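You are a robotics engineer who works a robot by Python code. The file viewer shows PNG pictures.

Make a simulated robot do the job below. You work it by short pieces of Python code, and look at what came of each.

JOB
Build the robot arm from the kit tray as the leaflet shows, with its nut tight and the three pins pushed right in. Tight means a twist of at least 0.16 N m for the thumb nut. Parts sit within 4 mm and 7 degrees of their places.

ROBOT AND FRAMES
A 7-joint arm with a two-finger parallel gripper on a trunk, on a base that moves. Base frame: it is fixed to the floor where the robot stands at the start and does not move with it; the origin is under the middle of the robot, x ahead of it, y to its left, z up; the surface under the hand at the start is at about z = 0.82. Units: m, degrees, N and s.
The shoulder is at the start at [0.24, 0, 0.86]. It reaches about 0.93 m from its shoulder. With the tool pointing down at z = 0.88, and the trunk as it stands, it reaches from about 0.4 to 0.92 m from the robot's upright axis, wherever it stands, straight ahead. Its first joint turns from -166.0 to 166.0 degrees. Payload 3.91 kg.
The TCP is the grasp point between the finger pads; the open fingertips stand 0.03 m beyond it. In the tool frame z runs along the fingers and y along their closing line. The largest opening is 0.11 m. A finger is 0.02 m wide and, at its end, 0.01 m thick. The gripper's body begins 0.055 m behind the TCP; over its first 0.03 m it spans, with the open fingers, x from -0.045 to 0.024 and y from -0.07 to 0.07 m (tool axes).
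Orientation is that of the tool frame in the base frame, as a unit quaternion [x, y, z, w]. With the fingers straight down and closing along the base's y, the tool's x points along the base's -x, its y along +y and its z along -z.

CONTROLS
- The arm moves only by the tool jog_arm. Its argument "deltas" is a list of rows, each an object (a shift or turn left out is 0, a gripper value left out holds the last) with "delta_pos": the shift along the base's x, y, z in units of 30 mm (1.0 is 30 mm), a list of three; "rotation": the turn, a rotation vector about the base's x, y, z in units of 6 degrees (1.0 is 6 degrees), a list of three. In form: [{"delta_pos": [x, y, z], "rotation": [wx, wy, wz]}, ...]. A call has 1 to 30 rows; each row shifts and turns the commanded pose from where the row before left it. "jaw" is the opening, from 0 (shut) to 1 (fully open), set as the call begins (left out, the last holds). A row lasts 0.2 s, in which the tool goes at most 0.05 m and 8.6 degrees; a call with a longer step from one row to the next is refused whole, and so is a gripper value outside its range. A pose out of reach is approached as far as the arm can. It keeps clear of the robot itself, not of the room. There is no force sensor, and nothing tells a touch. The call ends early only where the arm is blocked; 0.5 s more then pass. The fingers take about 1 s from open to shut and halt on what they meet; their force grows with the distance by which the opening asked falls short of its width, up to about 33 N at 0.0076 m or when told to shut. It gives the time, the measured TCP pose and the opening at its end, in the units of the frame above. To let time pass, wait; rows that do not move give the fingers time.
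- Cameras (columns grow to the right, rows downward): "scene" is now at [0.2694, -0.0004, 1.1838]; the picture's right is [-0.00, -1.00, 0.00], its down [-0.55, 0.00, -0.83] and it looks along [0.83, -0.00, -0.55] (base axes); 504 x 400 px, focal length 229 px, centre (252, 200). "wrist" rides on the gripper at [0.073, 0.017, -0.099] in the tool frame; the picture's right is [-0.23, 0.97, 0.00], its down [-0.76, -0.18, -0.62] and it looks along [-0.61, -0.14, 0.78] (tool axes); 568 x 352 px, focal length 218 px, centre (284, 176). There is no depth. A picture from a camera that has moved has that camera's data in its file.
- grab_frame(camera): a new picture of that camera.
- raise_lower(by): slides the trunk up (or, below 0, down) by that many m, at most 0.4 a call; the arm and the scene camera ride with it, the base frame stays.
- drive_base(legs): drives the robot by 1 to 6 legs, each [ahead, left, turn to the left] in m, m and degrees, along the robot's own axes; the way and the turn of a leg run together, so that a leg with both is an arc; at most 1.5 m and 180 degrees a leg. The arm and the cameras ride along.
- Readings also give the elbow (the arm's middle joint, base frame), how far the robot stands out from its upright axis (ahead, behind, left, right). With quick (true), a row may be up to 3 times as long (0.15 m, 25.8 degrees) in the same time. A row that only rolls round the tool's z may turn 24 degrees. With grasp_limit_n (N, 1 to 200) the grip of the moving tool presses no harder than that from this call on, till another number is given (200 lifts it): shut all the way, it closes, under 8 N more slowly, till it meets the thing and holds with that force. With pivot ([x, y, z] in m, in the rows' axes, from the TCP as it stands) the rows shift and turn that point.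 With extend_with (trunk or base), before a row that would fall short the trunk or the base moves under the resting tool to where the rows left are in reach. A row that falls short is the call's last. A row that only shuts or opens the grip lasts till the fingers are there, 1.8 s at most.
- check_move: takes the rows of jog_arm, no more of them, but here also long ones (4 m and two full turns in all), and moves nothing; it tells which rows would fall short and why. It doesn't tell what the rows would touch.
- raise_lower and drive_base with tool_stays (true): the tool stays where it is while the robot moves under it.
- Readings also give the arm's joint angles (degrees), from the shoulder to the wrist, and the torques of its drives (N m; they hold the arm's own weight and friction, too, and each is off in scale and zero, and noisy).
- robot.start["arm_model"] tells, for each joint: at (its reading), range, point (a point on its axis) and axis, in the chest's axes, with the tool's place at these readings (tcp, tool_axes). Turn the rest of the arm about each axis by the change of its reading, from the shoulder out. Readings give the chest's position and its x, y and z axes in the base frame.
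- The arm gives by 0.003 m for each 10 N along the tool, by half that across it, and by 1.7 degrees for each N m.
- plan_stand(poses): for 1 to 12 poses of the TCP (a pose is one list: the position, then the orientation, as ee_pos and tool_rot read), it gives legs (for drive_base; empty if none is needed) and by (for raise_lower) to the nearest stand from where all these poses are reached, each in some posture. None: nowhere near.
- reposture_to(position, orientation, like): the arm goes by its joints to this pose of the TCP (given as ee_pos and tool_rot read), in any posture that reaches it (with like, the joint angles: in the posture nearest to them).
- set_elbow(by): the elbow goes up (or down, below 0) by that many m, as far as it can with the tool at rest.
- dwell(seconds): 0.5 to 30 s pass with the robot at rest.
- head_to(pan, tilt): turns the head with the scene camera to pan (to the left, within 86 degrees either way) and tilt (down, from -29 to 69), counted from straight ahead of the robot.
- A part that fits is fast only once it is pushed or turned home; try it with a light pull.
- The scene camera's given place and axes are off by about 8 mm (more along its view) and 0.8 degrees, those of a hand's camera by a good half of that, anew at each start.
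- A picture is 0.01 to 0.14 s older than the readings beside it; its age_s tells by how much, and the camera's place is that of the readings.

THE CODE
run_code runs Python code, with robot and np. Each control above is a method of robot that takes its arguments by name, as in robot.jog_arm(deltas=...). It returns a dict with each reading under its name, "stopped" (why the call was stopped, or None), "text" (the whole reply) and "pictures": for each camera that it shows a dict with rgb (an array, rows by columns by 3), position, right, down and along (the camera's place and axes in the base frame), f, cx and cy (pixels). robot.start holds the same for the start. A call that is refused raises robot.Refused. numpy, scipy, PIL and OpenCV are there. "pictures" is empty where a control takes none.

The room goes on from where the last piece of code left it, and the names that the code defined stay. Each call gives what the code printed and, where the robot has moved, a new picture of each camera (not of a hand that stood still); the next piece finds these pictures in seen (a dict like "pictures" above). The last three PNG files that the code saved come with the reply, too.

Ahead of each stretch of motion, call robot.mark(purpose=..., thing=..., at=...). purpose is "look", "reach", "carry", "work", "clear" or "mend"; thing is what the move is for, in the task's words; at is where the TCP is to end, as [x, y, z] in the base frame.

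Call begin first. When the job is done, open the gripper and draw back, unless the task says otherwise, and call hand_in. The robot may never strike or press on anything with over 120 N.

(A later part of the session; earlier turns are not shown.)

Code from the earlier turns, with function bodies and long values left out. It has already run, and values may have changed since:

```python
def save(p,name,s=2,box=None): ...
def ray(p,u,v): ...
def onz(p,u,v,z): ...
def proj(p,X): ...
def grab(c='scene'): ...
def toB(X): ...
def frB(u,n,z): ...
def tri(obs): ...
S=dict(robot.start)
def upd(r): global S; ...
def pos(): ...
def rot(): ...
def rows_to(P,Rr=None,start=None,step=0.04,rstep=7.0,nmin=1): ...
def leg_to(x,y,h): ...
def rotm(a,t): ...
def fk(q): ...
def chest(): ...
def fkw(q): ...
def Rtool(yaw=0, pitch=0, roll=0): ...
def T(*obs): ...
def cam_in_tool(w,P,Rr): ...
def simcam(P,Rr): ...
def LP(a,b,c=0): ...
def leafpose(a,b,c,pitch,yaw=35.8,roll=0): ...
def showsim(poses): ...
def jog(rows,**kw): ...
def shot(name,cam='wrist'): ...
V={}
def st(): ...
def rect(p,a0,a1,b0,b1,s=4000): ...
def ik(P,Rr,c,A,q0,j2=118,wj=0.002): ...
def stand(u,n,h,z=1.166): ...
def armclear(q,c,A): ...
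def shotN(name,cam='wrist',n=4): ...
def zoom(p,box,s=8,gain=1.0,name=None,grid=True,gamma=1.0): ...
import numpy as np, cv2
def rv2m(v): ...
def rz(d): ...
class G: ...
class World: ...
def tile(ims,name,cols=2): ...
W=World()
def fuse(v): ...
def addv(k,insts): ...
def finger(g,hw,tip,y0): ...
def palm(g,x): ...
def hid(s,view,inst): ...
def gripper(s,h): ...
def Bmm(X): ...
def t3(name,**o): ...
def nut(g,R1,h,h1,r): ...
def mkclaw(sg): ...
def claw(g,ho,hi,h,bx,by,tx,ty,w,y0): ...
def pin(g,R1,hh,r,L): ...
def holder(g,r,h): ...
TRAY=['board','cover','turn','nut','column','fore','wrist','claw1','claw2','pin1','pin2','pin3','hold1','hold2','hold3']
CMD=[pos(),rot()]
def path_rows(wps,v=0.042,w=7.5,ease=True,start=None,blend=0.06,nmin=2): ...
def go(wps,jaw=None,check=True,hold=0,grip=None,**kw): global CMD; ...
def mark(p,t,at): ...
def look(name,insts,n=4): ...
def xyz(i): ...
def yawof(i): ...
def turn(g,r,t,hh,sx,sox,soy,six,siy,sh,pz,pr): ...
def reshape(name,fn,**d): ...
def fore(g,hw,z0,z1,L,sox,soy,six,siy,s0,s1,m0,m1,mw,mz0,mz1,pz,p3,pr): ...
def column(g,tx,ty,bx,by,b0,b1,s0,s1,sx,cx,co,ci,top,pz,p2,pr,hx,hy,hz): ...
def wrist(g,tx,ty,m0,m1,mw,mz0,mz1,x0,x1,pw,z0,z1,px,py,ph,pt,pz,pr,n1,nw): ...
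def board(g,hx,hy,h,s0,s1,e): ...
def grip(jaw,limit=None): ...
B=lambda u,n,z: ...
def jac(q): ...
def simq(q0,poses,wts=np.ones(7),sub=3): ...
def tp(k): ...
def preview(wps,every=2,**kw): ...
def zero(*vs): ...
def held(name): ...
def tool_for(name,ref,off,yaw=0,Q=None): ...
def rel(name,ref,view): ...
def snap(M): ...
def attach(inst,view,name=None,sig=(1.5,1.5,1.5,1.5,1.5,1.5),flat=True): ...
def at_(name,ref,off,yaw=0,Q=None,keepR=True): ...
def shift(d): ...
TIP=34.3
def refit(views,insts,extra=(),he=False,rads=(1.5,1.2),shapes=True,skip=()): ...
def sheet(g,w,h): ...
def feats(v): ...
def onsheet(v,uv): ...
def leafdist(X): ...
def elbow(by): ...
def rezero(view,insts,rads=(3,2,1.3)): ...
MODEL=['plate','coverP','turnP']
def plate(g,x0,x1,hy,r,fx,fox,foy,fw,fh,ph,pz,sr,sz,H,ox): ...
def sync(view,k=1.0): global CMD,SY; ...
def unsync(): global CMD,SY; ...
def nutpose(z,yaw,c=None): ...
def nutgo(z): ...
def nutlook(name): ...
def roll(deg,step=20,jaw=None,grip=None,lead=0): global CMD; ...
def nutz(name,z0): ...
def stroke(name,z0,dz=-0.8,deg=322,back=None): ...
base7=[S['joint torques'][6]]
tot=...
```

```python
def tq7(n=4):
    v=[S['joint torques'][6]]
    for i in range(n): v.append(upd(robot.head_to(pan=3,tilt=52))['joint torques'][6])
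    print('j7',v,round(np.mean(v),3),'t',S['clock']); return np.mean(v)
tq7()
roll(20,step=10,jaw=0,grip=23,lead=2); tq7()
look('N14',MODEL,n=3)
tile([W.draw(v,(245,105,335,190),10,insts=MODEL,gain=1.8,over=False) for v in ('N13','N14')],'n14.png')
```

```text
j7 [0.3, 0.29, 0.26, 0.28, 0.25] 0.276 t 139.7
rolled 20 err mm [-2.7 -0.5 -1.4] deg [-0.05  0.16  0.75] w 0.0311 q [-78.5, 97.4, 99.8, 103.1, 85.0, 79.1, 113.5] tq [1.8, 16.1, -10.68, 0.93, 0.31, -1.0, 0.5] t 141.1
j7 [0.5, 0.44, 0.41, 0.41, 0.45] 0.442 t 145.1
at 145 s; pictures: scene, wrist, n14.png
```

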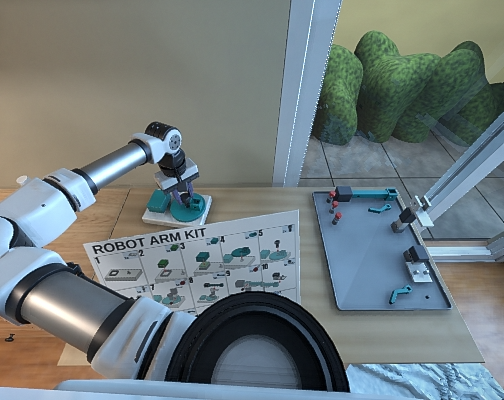

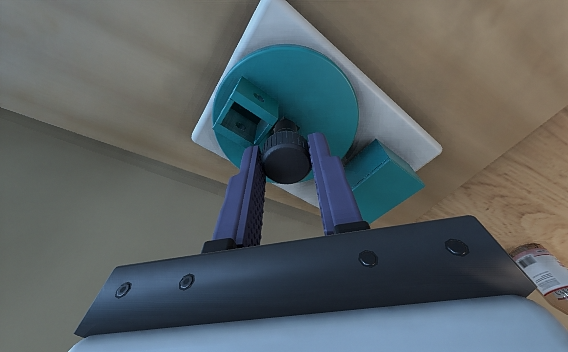

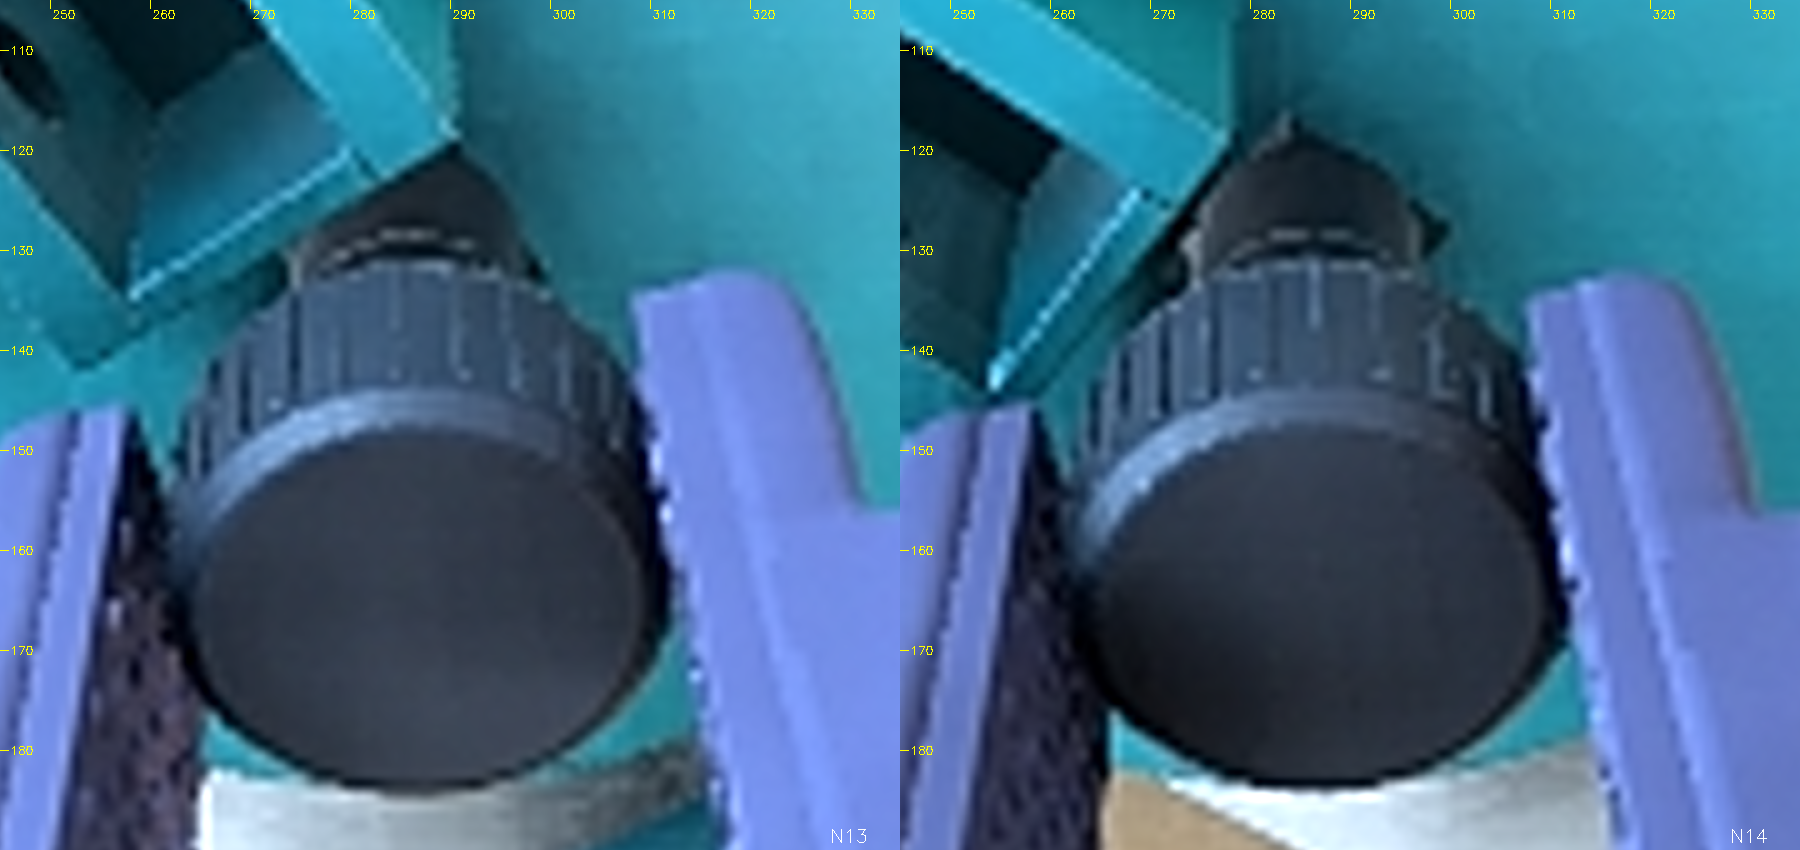

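```python
W.place('nutP','nut',(1.2,0.05,12.85),0,parent='plate',sig=(.2,.2,.5,1e-3,1e-3,1e-3)); MODEL=['plate','coverP','turnP','nutP']
mark('clear','thumb nut',CMD[0]+[0,0,0.03])
grip(0.46,200)
unsync()
cc=xyz('column'); Pg=cc+[0,0,(119+TIP)/1000]; Rg=Rtool(yawof('column'))
y0=np.degrees(np.arctan2(*(-CMD[1].apply([1.,0,0]))[1::-1])); print(y0)
wps=[(shift((0,0,60))[0],None),(B(420,425,1060),Rtool(y0+35)),(B(720,390,1075),Rtool(160)),(Pg+[0,0,0.075],Rg),(Pg+[0,0,0.052],Rg)]
preview(wps,3)
mark('reach','column',Pg)
go(wps)
look('K1',TRAY); rezero('K1',['column','wrist','claw1'])
tile([W.draw('K1',(150,0,420,230),6,insts=TRAY)],'k1.png')
```

```text
width 0.0507 t 145.8
64.33967994388212
0 [243. 425. 951.] [-79.  99.  98. 103.  83.  81. 114.] [0.154, 0.113, 0.229]
3 [ 319.  425. 1019.] [-74. 106.  92. 108.  76.  84.  90.] [0.181, 0.165, 0.217]
6 [ 429.  423. 1057.] [-63. 112.  90. 111.  69.  83.  55.] [0.193, 0.207, 0.203]
9 [ 537.  411. 1066.] [-50. 117.  92. 111.  65.  79.  21.] [0.198, 0.233, 0.178]
12 [ 645.  399. 1071.] [-34. 121.  96. 107.  61.  76. -10.] [0.2, 0.24, 0.196]
15 [ 749.  385. 1071.] [-17. 123. 103.  98.  58.  75. -38.] [0.201, 0.248, 0.258]
18 [ 847.  368. 1058.] [  0. 122. 110.  87.  56.  75. -63.] [0.199, 0.247, 0.332]
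21 [ 923.  355. 1035.] [ 14. 117. 116.  75.  56.  75. -81.] [0.192, 0.233, 0.397]
22 [ 923.  355. 1025.] [ 14. 117. 116.  75.  56.  74. -81.] [0.189, 0.229, 0.396]
every row is in reach
rows 23 err mm [-1.3 -0.9  1.9] deg [ 0.14 -0.09 -0.17] B [ 923.1  353.4 1027.1] w 0.0507 q [10.4, 107.8, 102.2, 75.4, 69.6, 83.3, -85.8] clear [0.154, 0.186, 0.394]
K1@ x=0.35(0.15) y=1.64(0.10) z=-1.05(0.26) a=0.02(0.06) b=0.10(0.05) c=0.07(0.05)
at 151 s; pictures: scene, wrist, k1.png
```

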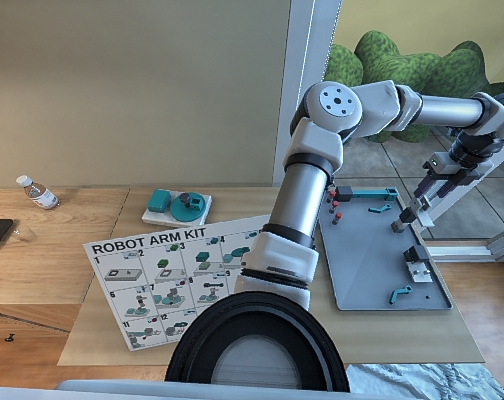

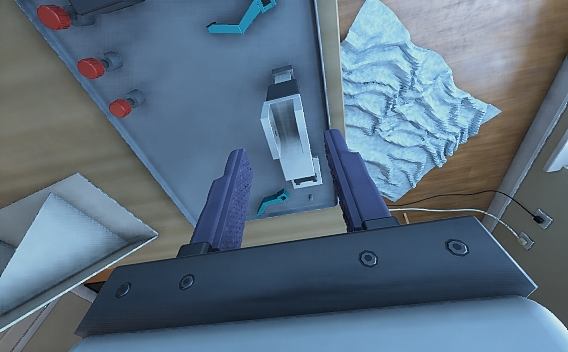

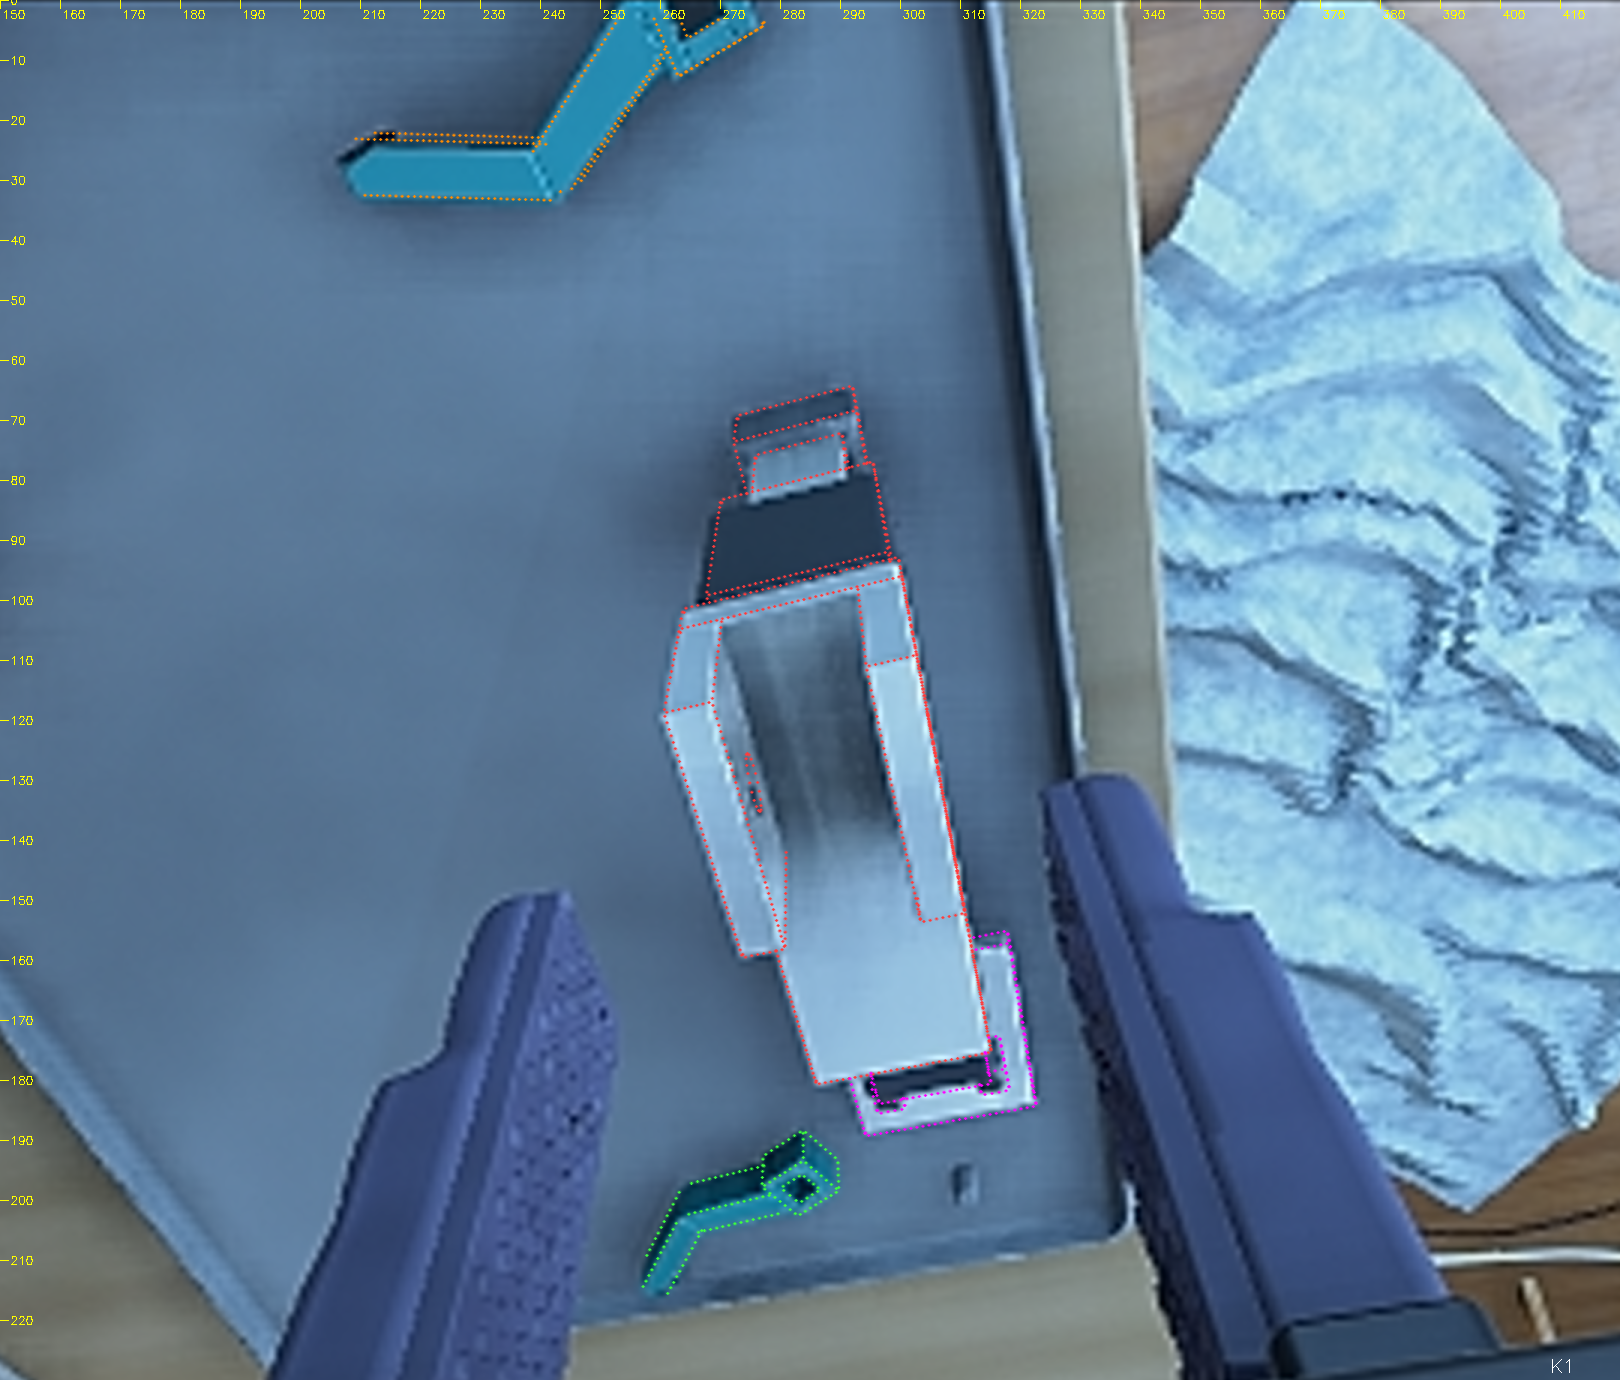

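```python
VS=['W4','W5','W6','W7','B1','B2','C1','C2','T1','T2','N1','N2','K1']
refit(VS,TRAY+['board','cover','turn','nut'],he=True)
W.show('he@','finger.','column.','column:','K1@','pin.','pin1:','pin2:','pin3:','hold1:','hold2:','hold3:')
sync('K1',0.3)
cc=xyz('column'); Pg=cc+[0,0,(119+TIP)/1000]; Rg=Rtool(yawof('column'))
go([(Pg,Rg)],v=0.02)
look('K2',TRAY); rezero('K2',['column','claw2','pin1','hold1','hold2'])
t,M=W.tool('K2'); print('column in tool',M.T@(W.pose('column')[0]-t),M.T@(W.pose('column')[0]+[0,0,135]-t))
```

```text
fit: n 13966 median |r| 0.18 px
he@ x=4.25(0.09) y=-1.15(0.08) z=8.81(0.41) a=-0.37(0.02) b=-0.29(0.03) c=0.13(0.03) f=218.49(0.05)
finger. hw=9.83(0.02) tip=33.21(0.41) y0=0.66(0.04)
column. tx=11.90(0.04) ty=8.83(0.10) bx=13.88(0.04) by=13.91(0.10) b0=53.23(0.22) b1=101.55(0.26) s0=117.02(0.26) s1=124.55(0.28) sx=63.73(0.16) cx=17.80(0.11) co=15.25(0.04) ci=9.23(0.05) top=151.03(0.32) pz=17.17(2.00) p2=137.73(0.49) pr=3.82(0.26) hx=15.27(0.05) hy=12.34(0.10) hz=20.89(0.24)
column: x=1187.70(0.20) y=-685.52(0.19) z=819.94(0.40) yaw=205.22(0.08)
K1@ x=0.14(0.27) y=1.35(0.20) z=-1.00(0.24) a=-0.11(0.05) b=0.07(0.06) c=-0.05(0.04)
pin. R1=8.84(0.05) hh=12.92(0.14) r=3.97(0.10) L=36.00(3.00)
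pin1: x=1127.52(0.22) y=-498.64(0.31) z=856.60(0.41)
pin2: x=1168.17(0.26) y=-479.31(0.34) z=856.20(0.42)
pin3: x=1209.07(0.29) y=-460.14(0.35) z=856.02(0.41)
hold1: x=1127.61(0.23) y=-498.48(0.31) z=820.21(0.43)
hold2: x=1168.36(0.27) y=-479.47(0.34) z=820.18(0.42)
hold3: x=1209.02(0.30) y=-460.53(0.36) z=820.23(0.42)
offset [0.11 0.02 1.4 ] [-0.02  0.05 -0.16]
rows 5 err mm [ 0.6  0.4 -1.2] deg [ 0.14 -0.09 -0.15] B [923.  355.3 972. ] w 0.0507 q [10.7, 103.9, 105.2, 76.5, 72.6, 79.0, -86.7] clear [0.136, 0.165, 0.393]
K2@ x=-0.69(0.09) y=0.49(0.04) z=-0.27(0.12) a=-0.05(0.03) b=0.15(0.04) c=0.05(0.03)
column in tool [ -0.534    0.2983 152.545 ] [-0.7362  0.2236 17.5452]
at 152 s; pictures: scene, wrist
```

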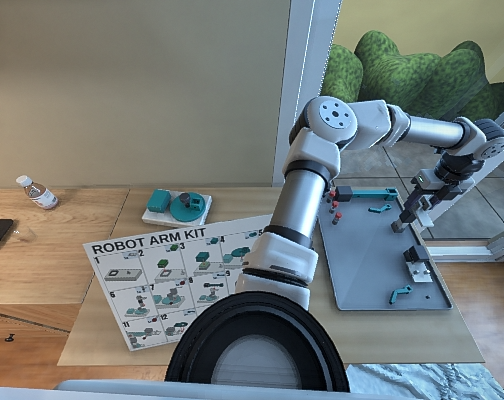

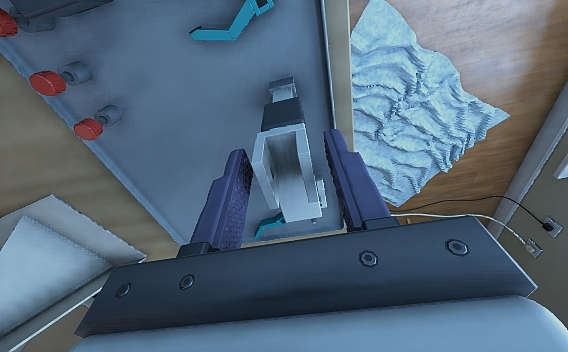

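```python
grip(0)
def col2(g,tx,ty,bx,by,b0,b1,s0,s1,sx,cx,co,ci,top,pz,p2,pr,z0):
    g.box(-tx,tx,-ty,ty,z0,b0,top=False); g.box(-bx,bx,-by,by,b0,b1)
    g.box(-tx,tx,-ty,ty,b1,s0,top=False,bot=False)
    g.box(-cx,sx,-co,co,s0,s1)
    for sg in (1,-1):
        g.box(-cx,cx,sg*ci,sg*co,s1,top,bot=False); g.circle((0,sg*co,p2),pr,1); g.circle((0,sg*ci,p2),pr,1)
W.shape('col2',col2,**{k:(W.p['column.'+k],0.3) for k in 'tx ty bx by b0 b1 s0 s1 sx cx co ci top pz p2 pr'.split()},z0=(2,1))
attach('column','K2'); W.inst['columnH']['shape']='col2'; TRAY.remove('column')
unsync()
tg=tool_for('columnH','turnP',(W.p['turn.sx'],0,70),0)
wps=[(shift((0,0,45))[0],None),(shift((0,0,90))[0],None),(B(720,395,1110),Rtool(228)),(B(450,415,1125),Rtool(268)),(tg[0]+[0,0,0.035],tg[1]),tg]
preview(wps,3)
mark('carry','column',tg[0]-[0,0,0.057])
go(wps[:1],v=0.02)
go(wps[1:])
look('K3',MODEL+['columnH']); rezero('K3',MODEL)
W.fit([('K3','columnH')],['columnH:'],rads=(3,2,1.3)); W.show('columnH:')
print(rel('columnH','turnP','K3'))
tile([W.draw('K3',(215,20,355,230),7,insts=MODEL+['columnH'],gain=1.4,over=o) for o in (False,True)],'k3.png')
```

```text
width 0.0305 t 153.2
0 [923. 355. 995.] [ 11. 106. 104.  76.  71.  81. -87.] [0.144, 0.174, 0.394]
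3 [ 872.  365. 1075.] [  2. 113.  99.  82.  66.  85. -90.] [0.172, 0.218, 0.355]
6 [ 756.  388. 1101.] [-17. 118.  94.  95.  62.  84. -97.] [0.187, 0.249, 0.273]
9 [ 637.  401. 1115.] [ -37.  122.   90.  104.   59.   83. -104.] [0.203, 0.265, 0.212]
12 [ 517.  410. 1121.] [ -55.  123.   87.  109.   57.   82. -108.] [0.221, 0.269, 0.205]
15 [ 396.  416. 1119.] [ -70.  123.   88.  108.   58.   82. -108.] [0.235, 0.262, 0.226]
18 [ 279.  419. 1102.] [ -79.  120.   92.  103.   61.   82. -105.] [0.242, 0.244, 0.238]
20 [ 274.  419. 1070.] [ -79.  118.   95.  104.   63.   79. -106.] [0.236, 0.224, 0.228]
every row is in reach
rows 4 err mm [ 0.4  0.5 -0.4] deg [ 0.   -0.   -0.15] B [ 923.   355.1 1017.5] w 0.0305 q [10.4, 107.1, 102.6, 75.9, 70.1, 82.5, -86.1] clear [0.151, 0.182, 0.393]
rows 20 err mm [-1.4  2.  -0.1] deg [-0.07 -0.09 -0.19] B [ 272.1  418.4 1069.6] w 0.0305 q [-78.7, 103.9, 83.9, 104.3, 74.9, 92.2, -110.2] clear [0.187, 0.174, 0.226]
K3@ x=0.42(0.26) y=-0.09(0.27) z=0.38(0.25) a=-0.03(0.08) b=-0.02(0.07) c=0.12(0.08)
fit: n 303 median |r| 0.23 px
columnH: x=-1.26(0.21) y=-0.22(0.18) z=152.70(0.21) rx=0.06(0.07) ry=-0.12(0.08) yaw=-0.03(0.08)
(array([33.23, -1.46, 70.75]), array([ 0.03, -0.28, -0.08]))
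at 159 s; pictures: scene, wrist, k3.png
```

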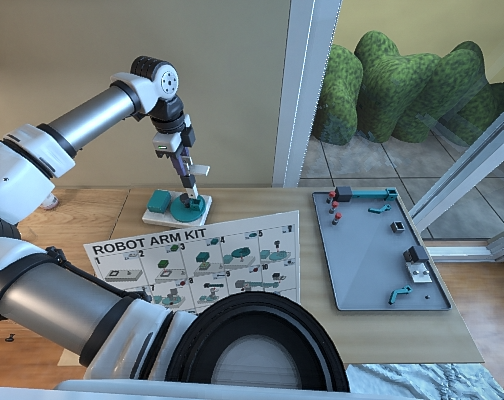

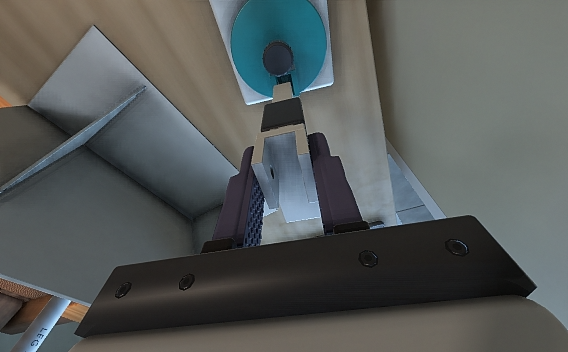

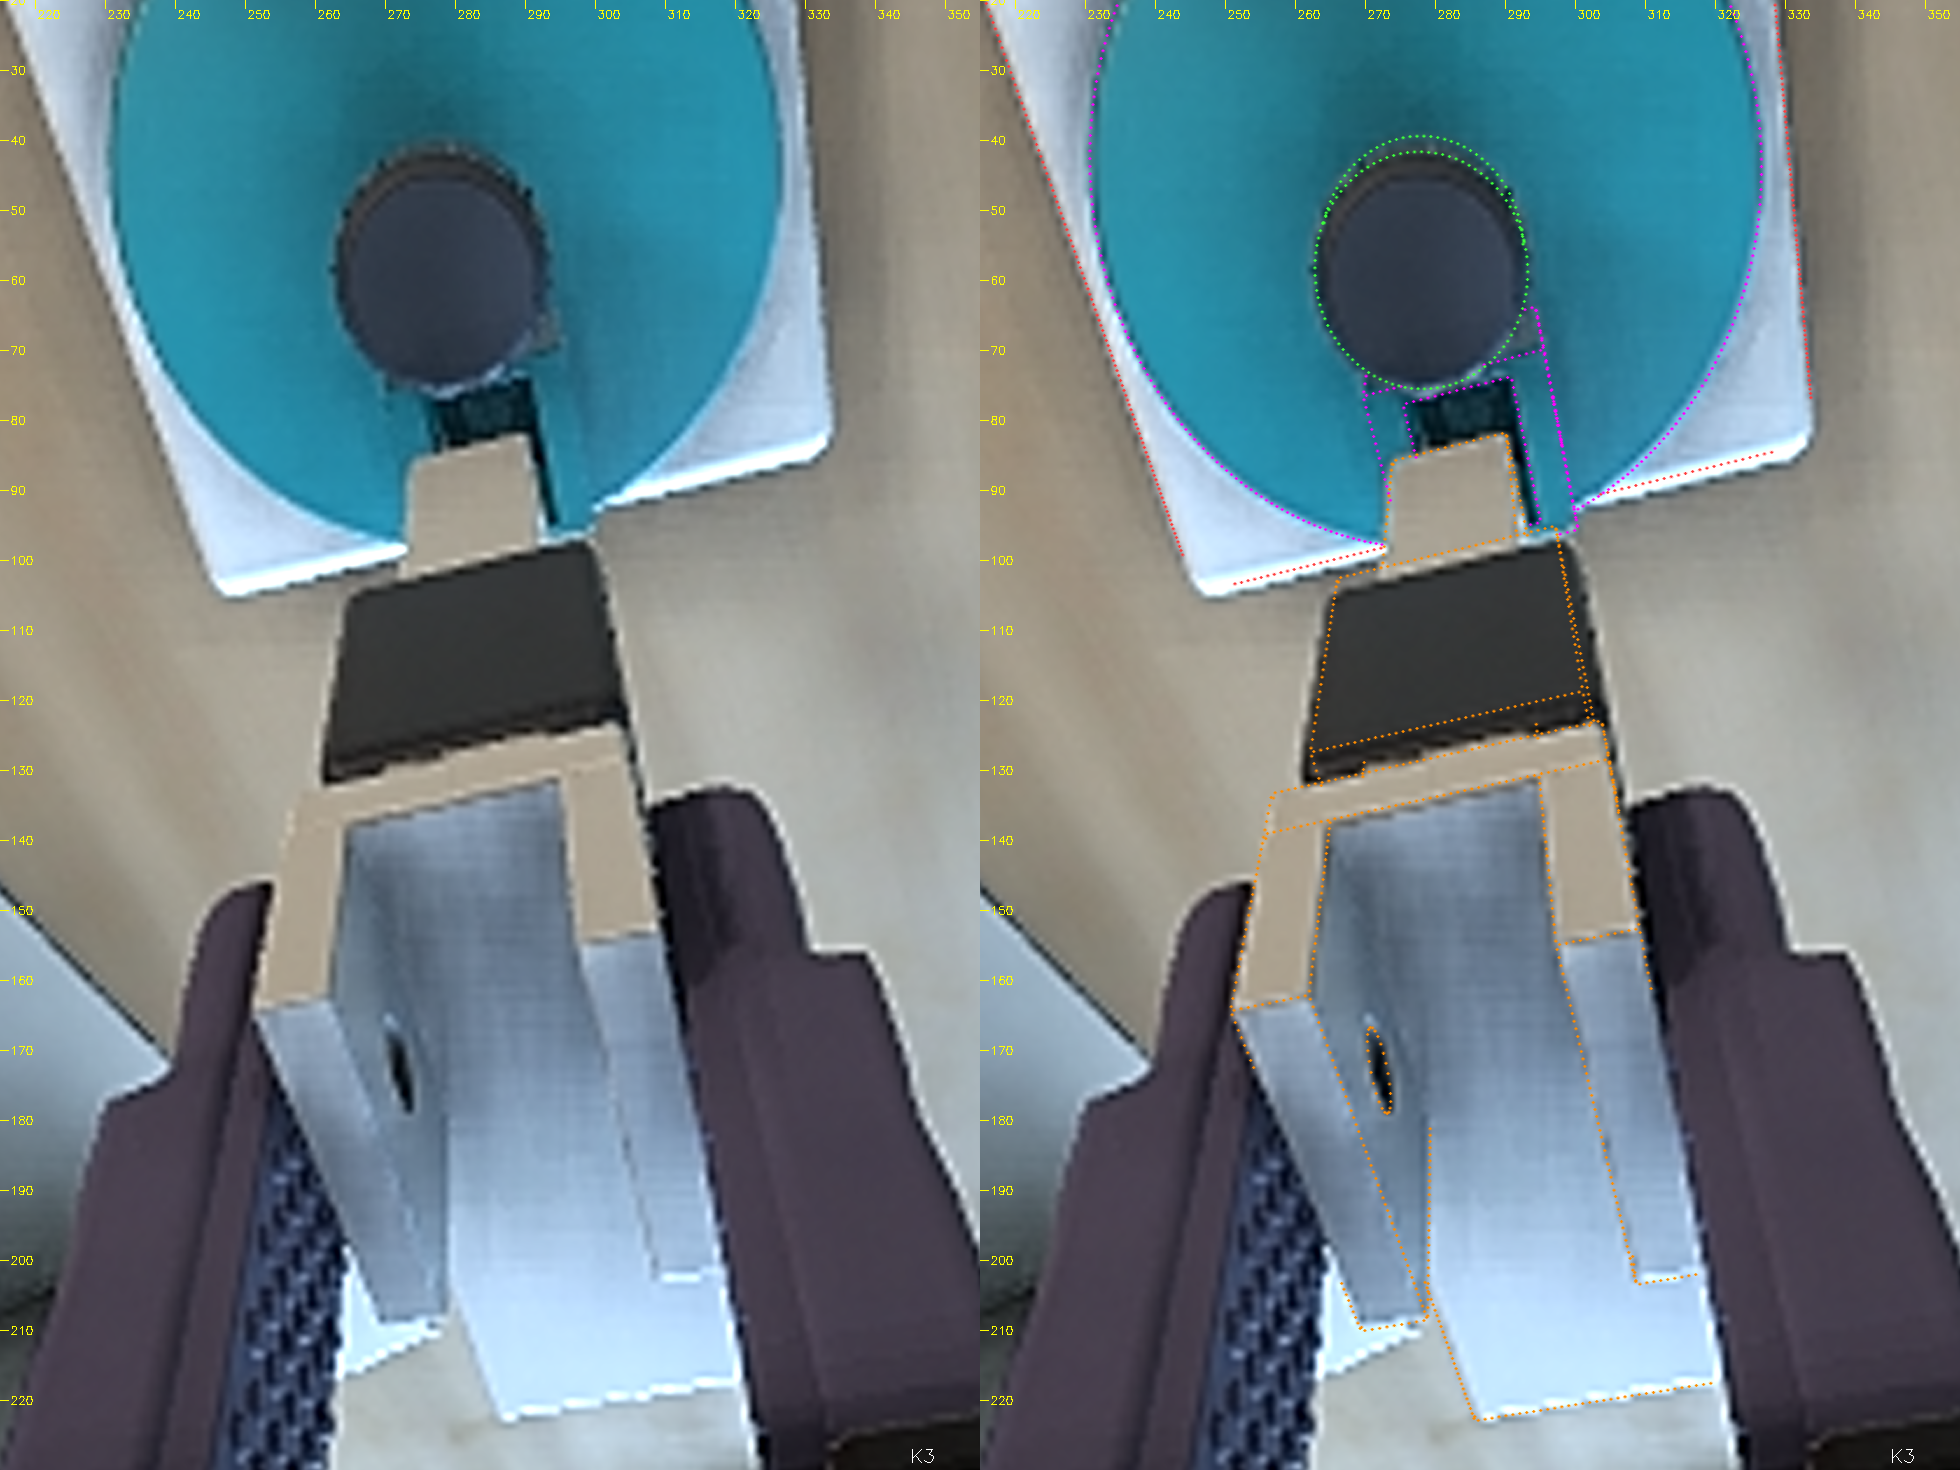

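```python
def plate(g,x0,x1,hy,r,fx,fox,foy,fw,fh,ph,pz,sr,sz,H,ox):
    c=8
    for z in (-r,-H+r):
        for y in (-hy+r,hy-r): g.sil.append((x0+c,y,z,x1-c,y,z,r))
        for x in (x0+r,x1-r): g.sil.append((x,-hy+c,z,x,hy-c,z,r))
    g.boxes.append(((x0+r*.5,-hy+r*.5,-H+r*.5),(x1-r*.5,hy-r*.5,0.2),None)); g.boxes.append(((x0-.3,-hy-.3,-H+r),(x1+.3,hy+.3,-r),None))
    g.box(fx-fox,fx+fox,-foy,foy,0,fh,solid=False); g.box(fx-fox+fw,fx+fox-fw,-foy+fw,foy-fw,0,fh,vert=False,solid=False)
    for sg in (1,-1):
        g.boxes.append(((fx+sg*fox,-foy,0),(fx+sg*(fox-fw),foy,fh),None)); g.boxes.append(((fx-fox,sg*foy,0),(fx+fox,sg*(foy-fw),fh),None))
    g.box(ox-ph,ox+ph,-ph,ph,0,pz,top=False,vert=False); g.circle((ox,0,sz),sr)
reshape('plate',plate,x1=(62,2),H=(29,2),pz=(10,1e-3),r=(3.8,.5),ox=(1.2,.05))
for v in ('N9','N11','N12'): W.views[v]['insts']=[i for i in W.views[v]['insts']]
rezero('N14',MODEL[:3])
PV=['P1','P2','P3','P6','C7','T7','N4','N9','N10','N12','N13','N14','K3']
refit(PV,['plate','boardP','coverP','turnP'],shapes=False,extra=['plate.'],rads=(2.5,1.5,1.2))
W.show('plate:','plate.','turnP:','coverP:',*[v+'@' for v in PV])
W.par('col2.by',15.2,1); W.par('col2.bx',13.5,1); W.par('col2.b0',55,2);W.par('col2.b1',101,2); W.prior['columnH:ry']=(0,0.3)
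W.fit([('K3','columnH')],['columnH:','col2.b','col2.z0'],rads=(2,1.3,1.3)); W.show('columnH:','col2.')
print(rel('columnH','turnP','K3'))
sync('K3',0.3)
sx=W.p['turn.sx']
go([at_('columnH','turnP',(sx,0,47),0)],v=0.012)
look('K4',MODEL+['columnH']); rezero('K4',MODEL)
print(rel('columnH','turnP','K4'))
tile([W.draw('K4',(255,60,320,125),14,insts=MODEL+['columnH'],gain=1.4,over=o) for o in (False,True)],'k4.png')
```

```text
N14@ x=0.81(0.08) y=-0.87(0.07) z=0.98(0.08) a=0.21(0.05) b=-0.04(0.06) c=0.30(0.03)
fit: n 7046 median |r| 0.16 px
plate: x=960.87(0.16) y=-37.69(0.24) z=846.96(0.26) yaw=-74.28(0.03)
plate. x0=-138.92(0.24) x1=61.45(0.22) hy=64.88(0.05) r=4.17(0.31) fx=-97.18(0.27) fox=20.88(0.08) foy=32.03(0.07) fw=1.90(0.06) fh=12.63(0.14) ph=7.65(0.34) sr=3.24(0.15) sz=26.47(0.67) H=29.00(2.00) ox=1.20(0.05)
turnP: x=0.94(0.22) y=0.37(0.04) z=-0.22(0.22) yaw=-0.05(0.07)
coverP: x=-97.10(0.22) y=-0.04(0.06) z=1.07(0.23) yaw=180.24(0.05)
P1@ x=0.07(0.29) y=0.28(0.36) z=0.71(0.28) a=0.07(0.08) b=0.02(0.08) c=-0.06(0.08)
P2@ x=-0.38(0.23) y=0.18(0.25) z=-0.71(0.19) a=0.09(0.09) b=0.08(0.08) c=-0.13(0.06)
P3@ x=0.21(0.20) y=0.34(0.20) z=-0.13(0.16) a=0.03(0.08) b=0.04(0.08) c=-0.12(0.05)
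P6@ x=0.39(0.18) y=0.50(0.20) z=0.46(0.16) a=-0.00(0.07) b=0.02(0.08) c=-0.12(0.05)
C7@ x=0.29(0.19) y=-0.72(0.19) z=1.04(0.17) a=0.12(0.07) b=0.06(0.07) c=-0.09(0.06)
T7@ x=-0.71(0.18) y=0.91(0.20) z=-1.62(0.17) a=0.03(0.07) b=-0.01(0.07) c=-0.13(0.06)
N4@ x=-0.28(0.19) y=-0.58(0.19) z=0.07(0.18) a=0.13(0.06) b=-0.01(0.07) c=-0.51(0.05)
N9@ x=0.13(0.17) y=-0.71(0.17) z=-0.11(0.17) a=0.07(0.06) b=-0.01(0.06) c=-0.18(0.05)
N10@ x=-1.02(0.17) y=-0.06(0.17) z=-0.54(0.16) a=0.14(0.05) b=-0.13(0.06) c=-0.08(0.04)
N12@ x=-0.17(0.16) y=0.45(0.17) z=0.32(0.16) a=-0.16(0.06) b=-0.01(0.06) c=0.74(0.05)
N13@ x=0.99(0.16) y=-0.48(0.16) z=0.48(0.16) a=0.12(0.05) b=-0.02(0.06) c=0.56(0.04)
N14@ x=0.39(0.16) y=-0.25(0.17) z=0.32(0.16) a=0.25(0.05) b=-0.02(0.06) c=0.08(0.04)
K3@ x=0.11(0.31) y=0.13(0.32) z=0.14(0.27) a=0.02(0.08) b=0.01(0.07) c=0.07(0.08)
fit: n 325 median |r| 0.21 px
columnH: x=-1.05(0.29) y=0.11(0.17) z=152.51(0.23) rx=-0.05(0.07) ry=-0.08(0.10) yaw=-0.03(0.08)
col2. tx=11.90 ty=8.83 bx=12.63(0.38) by=15.73(0.13) b0=54.65(1.14) b1=99.42(0.90) s0=117.02 s1=124.55 sx=63.73 cx=17.80 co=15.25 ci=9.23 top=151.03 pz=17.17 p2=137.73 pr=3.82 z0=1.95(0.83)
(array([33.32, -0.96, 71.12]), array([ 0.11, -0.2 ,  0.07]))
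offset [-1.71  0.56  0.76] [-0.09 -0.1  -0.16]
rows 4 err mm [-1.5  1.5  0.3] deg [-0.04 -0.06 -0.14] B [ 271.1  418.1 1046.5] w 0.0305 q [-78.8, 102.4, 86.1, 105.2, 77.0, 90.3, -110.5] clear [0.179, 0.16, 0.221]
K4@ x=0.13(0.23) y=-0.50(0.24) z=0.70(0.21) a=-0.09(0.07) b=0.00(0.07) c=0.05(0.08)
(array([33.02, -0.46, 47.51]), array([ 0.07, -0.27,  0.08]))
at 160 s; pictures: scene, wrist, k4.png
```

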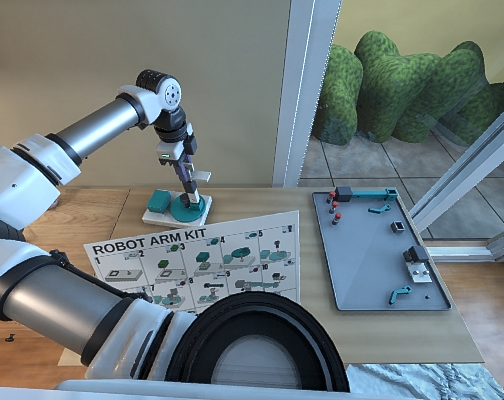

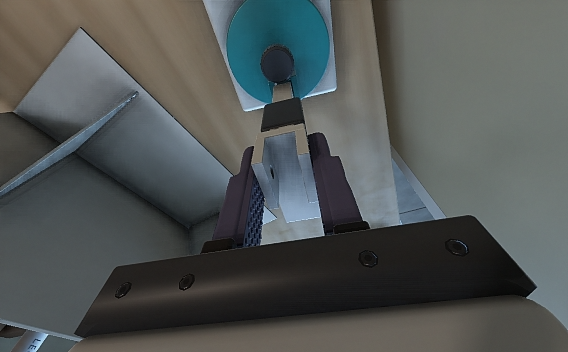

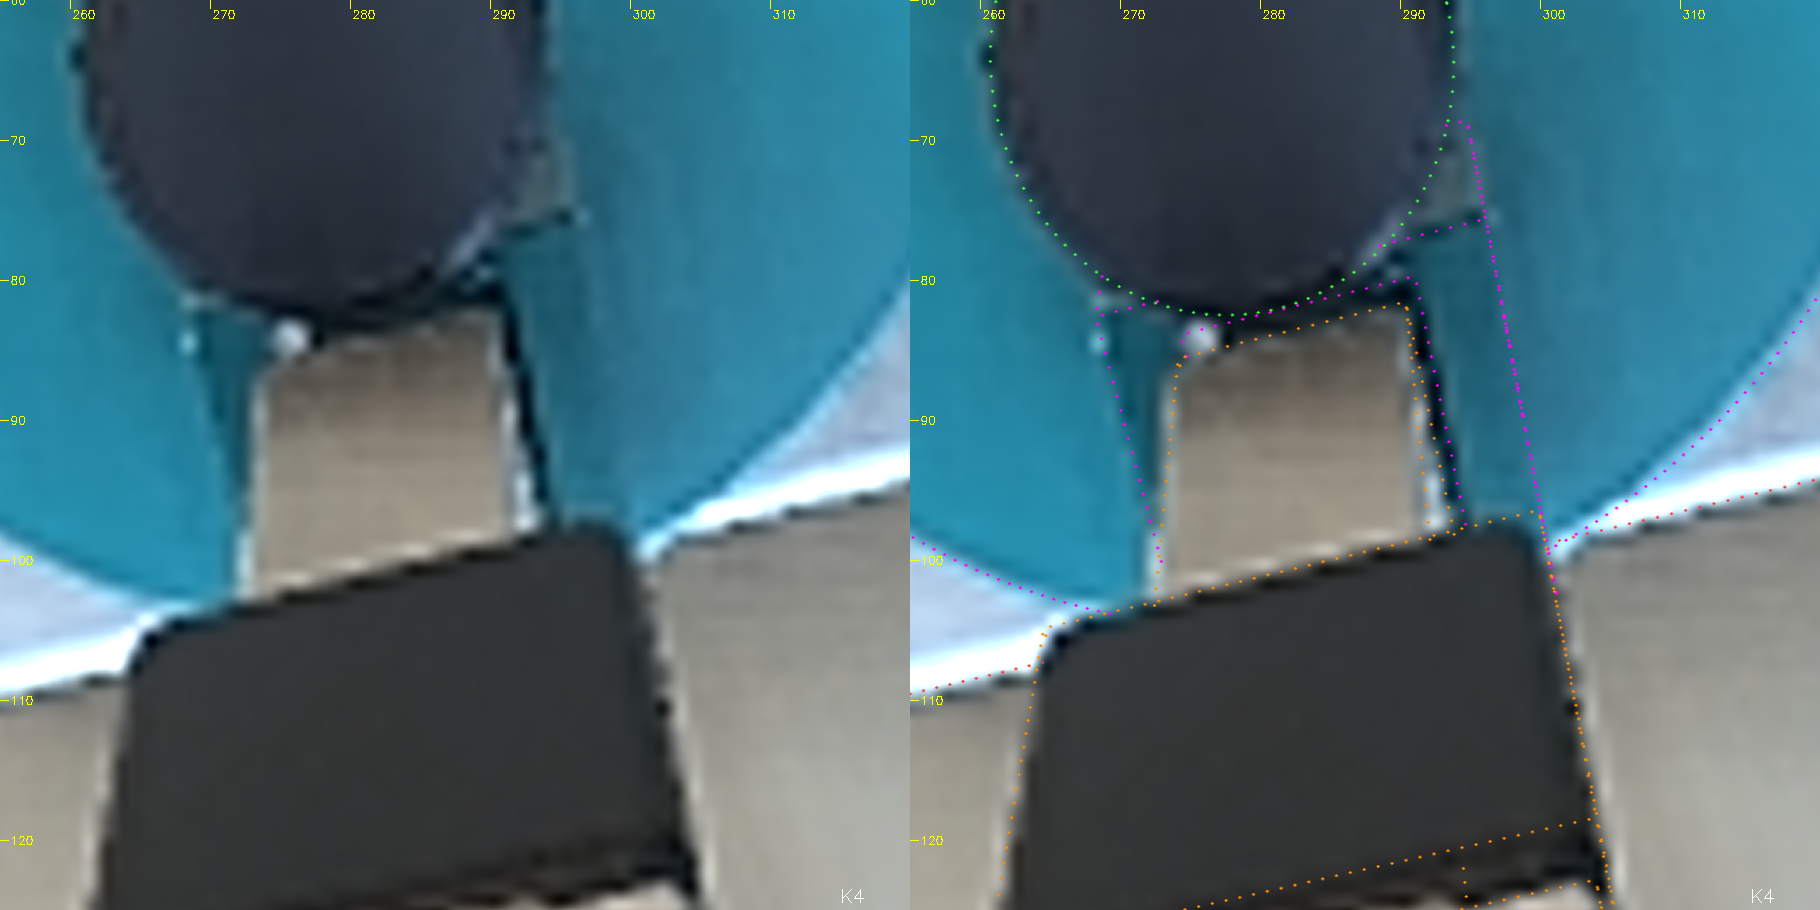

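```python
def status(name,heldn,ref,insts,refit_held=True,rads=(3,2,1.3)):
    look(name,insts+[heldn]); W.fit([(name,i) for i in insts],[name+'@'],rads=rads,verbose=False)
    h0=held(heldn)[0].copy()
    if refit_held: W.fit([(name,heldn)],[heldn+':'],rads=(2,1.3),verbose=False)
    d,a=rel(heldn,ref,name); t,M=W.tool(name); e=t-CMD[0]*1000
    print(name,'rel',d,a,'slip',np.round(held(heldn)[0]-h0,2),'tool-cmd',np.round(e,1),'tq',S['joint torques']); return d,e
sync('K4')
mark('work','column',CMD[0]-[0,0,0.035])
go([at_('columnH','turnP',(sx,0,45),0),at_('columnH','turnP',(sx,0,36),0)],v=0.004,blend=0.001)
d,e=status('K5','columnH','turnP',MODEL)
if e[2]<2:
    go([shift((0,0,-26.5))],v=0.008)
    d,e=status('K6','columnH','turnP',MODEL)
```

```text
offset [-1.13  0.37  0.81] [-0.15 -0.05 -0.1 ]
rows 5 err mm [-0.8 -0.3  1.3] deg [ 0.11 -0.02 -0.04] B [ 272.6  417.9 1036.5] w 0.0305 q [-78.6, 101.7, 87.1, 105.5, 77.9, 89.5, -110.8] clear [0.174, 0.154, 0.22]
K5 rel [33.69  0.67 36.8 ] [ 0.18 -0.21  0.07] slip [ 0.06  0.07 -0.07] tool-cmd [ 0.5 -0.3  0.7] tq [0.02, 15.41, -9.67, -0.59, 0.17, 0.09, 0.1]
rows 5 err mm [-0.5 -1.2  4.2] deg [ 0.11 -0.02 -0.04] B [ 273.6  417.8 1012.9] w 0.0305 q [-78.5, 100.1, 89.4, 106.1, 80.0, 87.6, -111.1] clear [0.165, 0.14, 0.218]
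K6 rel [33.77  0.63 13.61] [ 0.22 -0.19  0.08] slip [-0.07 -0.07  0.1 ] tool-cmd [ 0.4 -0.4  4.1] tq [-0.3, 13.46, -6.14, 0.35, 0.23, 0.09, 0.03]
at 163 s; pictures: scene, wrist
```

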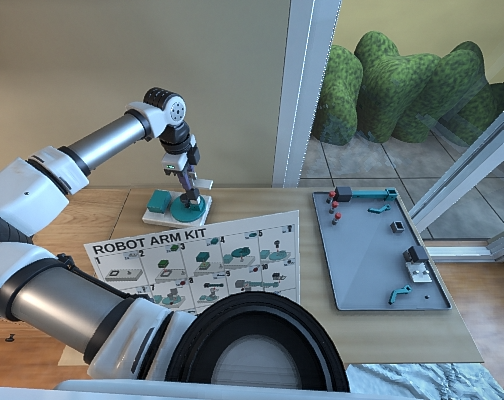

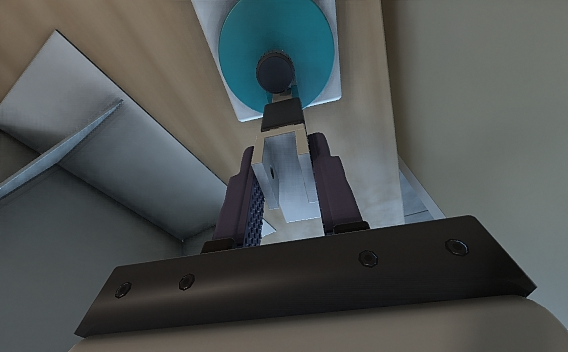

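```python
go([shift((0,0,-3))],v=0.004,nmin=1)
d,e=status('K7','columnH','turnP',MODEL)
K=V['K7']
for nm,o in dict(gus_tip={'K3':(146,86),'K4':(139,91),'K6':(122,100)},foot={'K3':(94,24),'K4':(81,27),'K6':(56,29)}).items():
    X,er=W.tri(o); print(nm,np.round(Bmm(X),1),er)
tile([W.draw('K3',(0,0,284,352),3.3,over=False,gain=1.5),W.draw('K1',(0,100,284,352),3.3,over=False)],'k7.png')
```

```text
rows 1 err mm [-0.3 -1.3  7.1] deg [ 0.11 -0.02 -0.04] B [ 273.7  417.9 1012.8] w 0.0305 q [-78.3, 100.1, 89.5, 105.9, 80.0, 87.7, -111.1] clear [0.165, 0.14, 0.218]
K7 rel [33.73  0.67 13.62] [ 0.19 -0.14  0.08] slip [ 0.04  0.02 -0.06] tool-cmd [ 0.5 -0.5  7.1] tq [0.13, 11.17, -4.11, 0.35, 0.39, -0.27, 0.08]
gus_tip [212.2 229.6 833. ] [0.6, 1.1, 0.5]
foot [129.6 218.3 823.2] [0.5, 0.6, 0.1]
at 163 s; pictures: scene, wrist, k7.png
```

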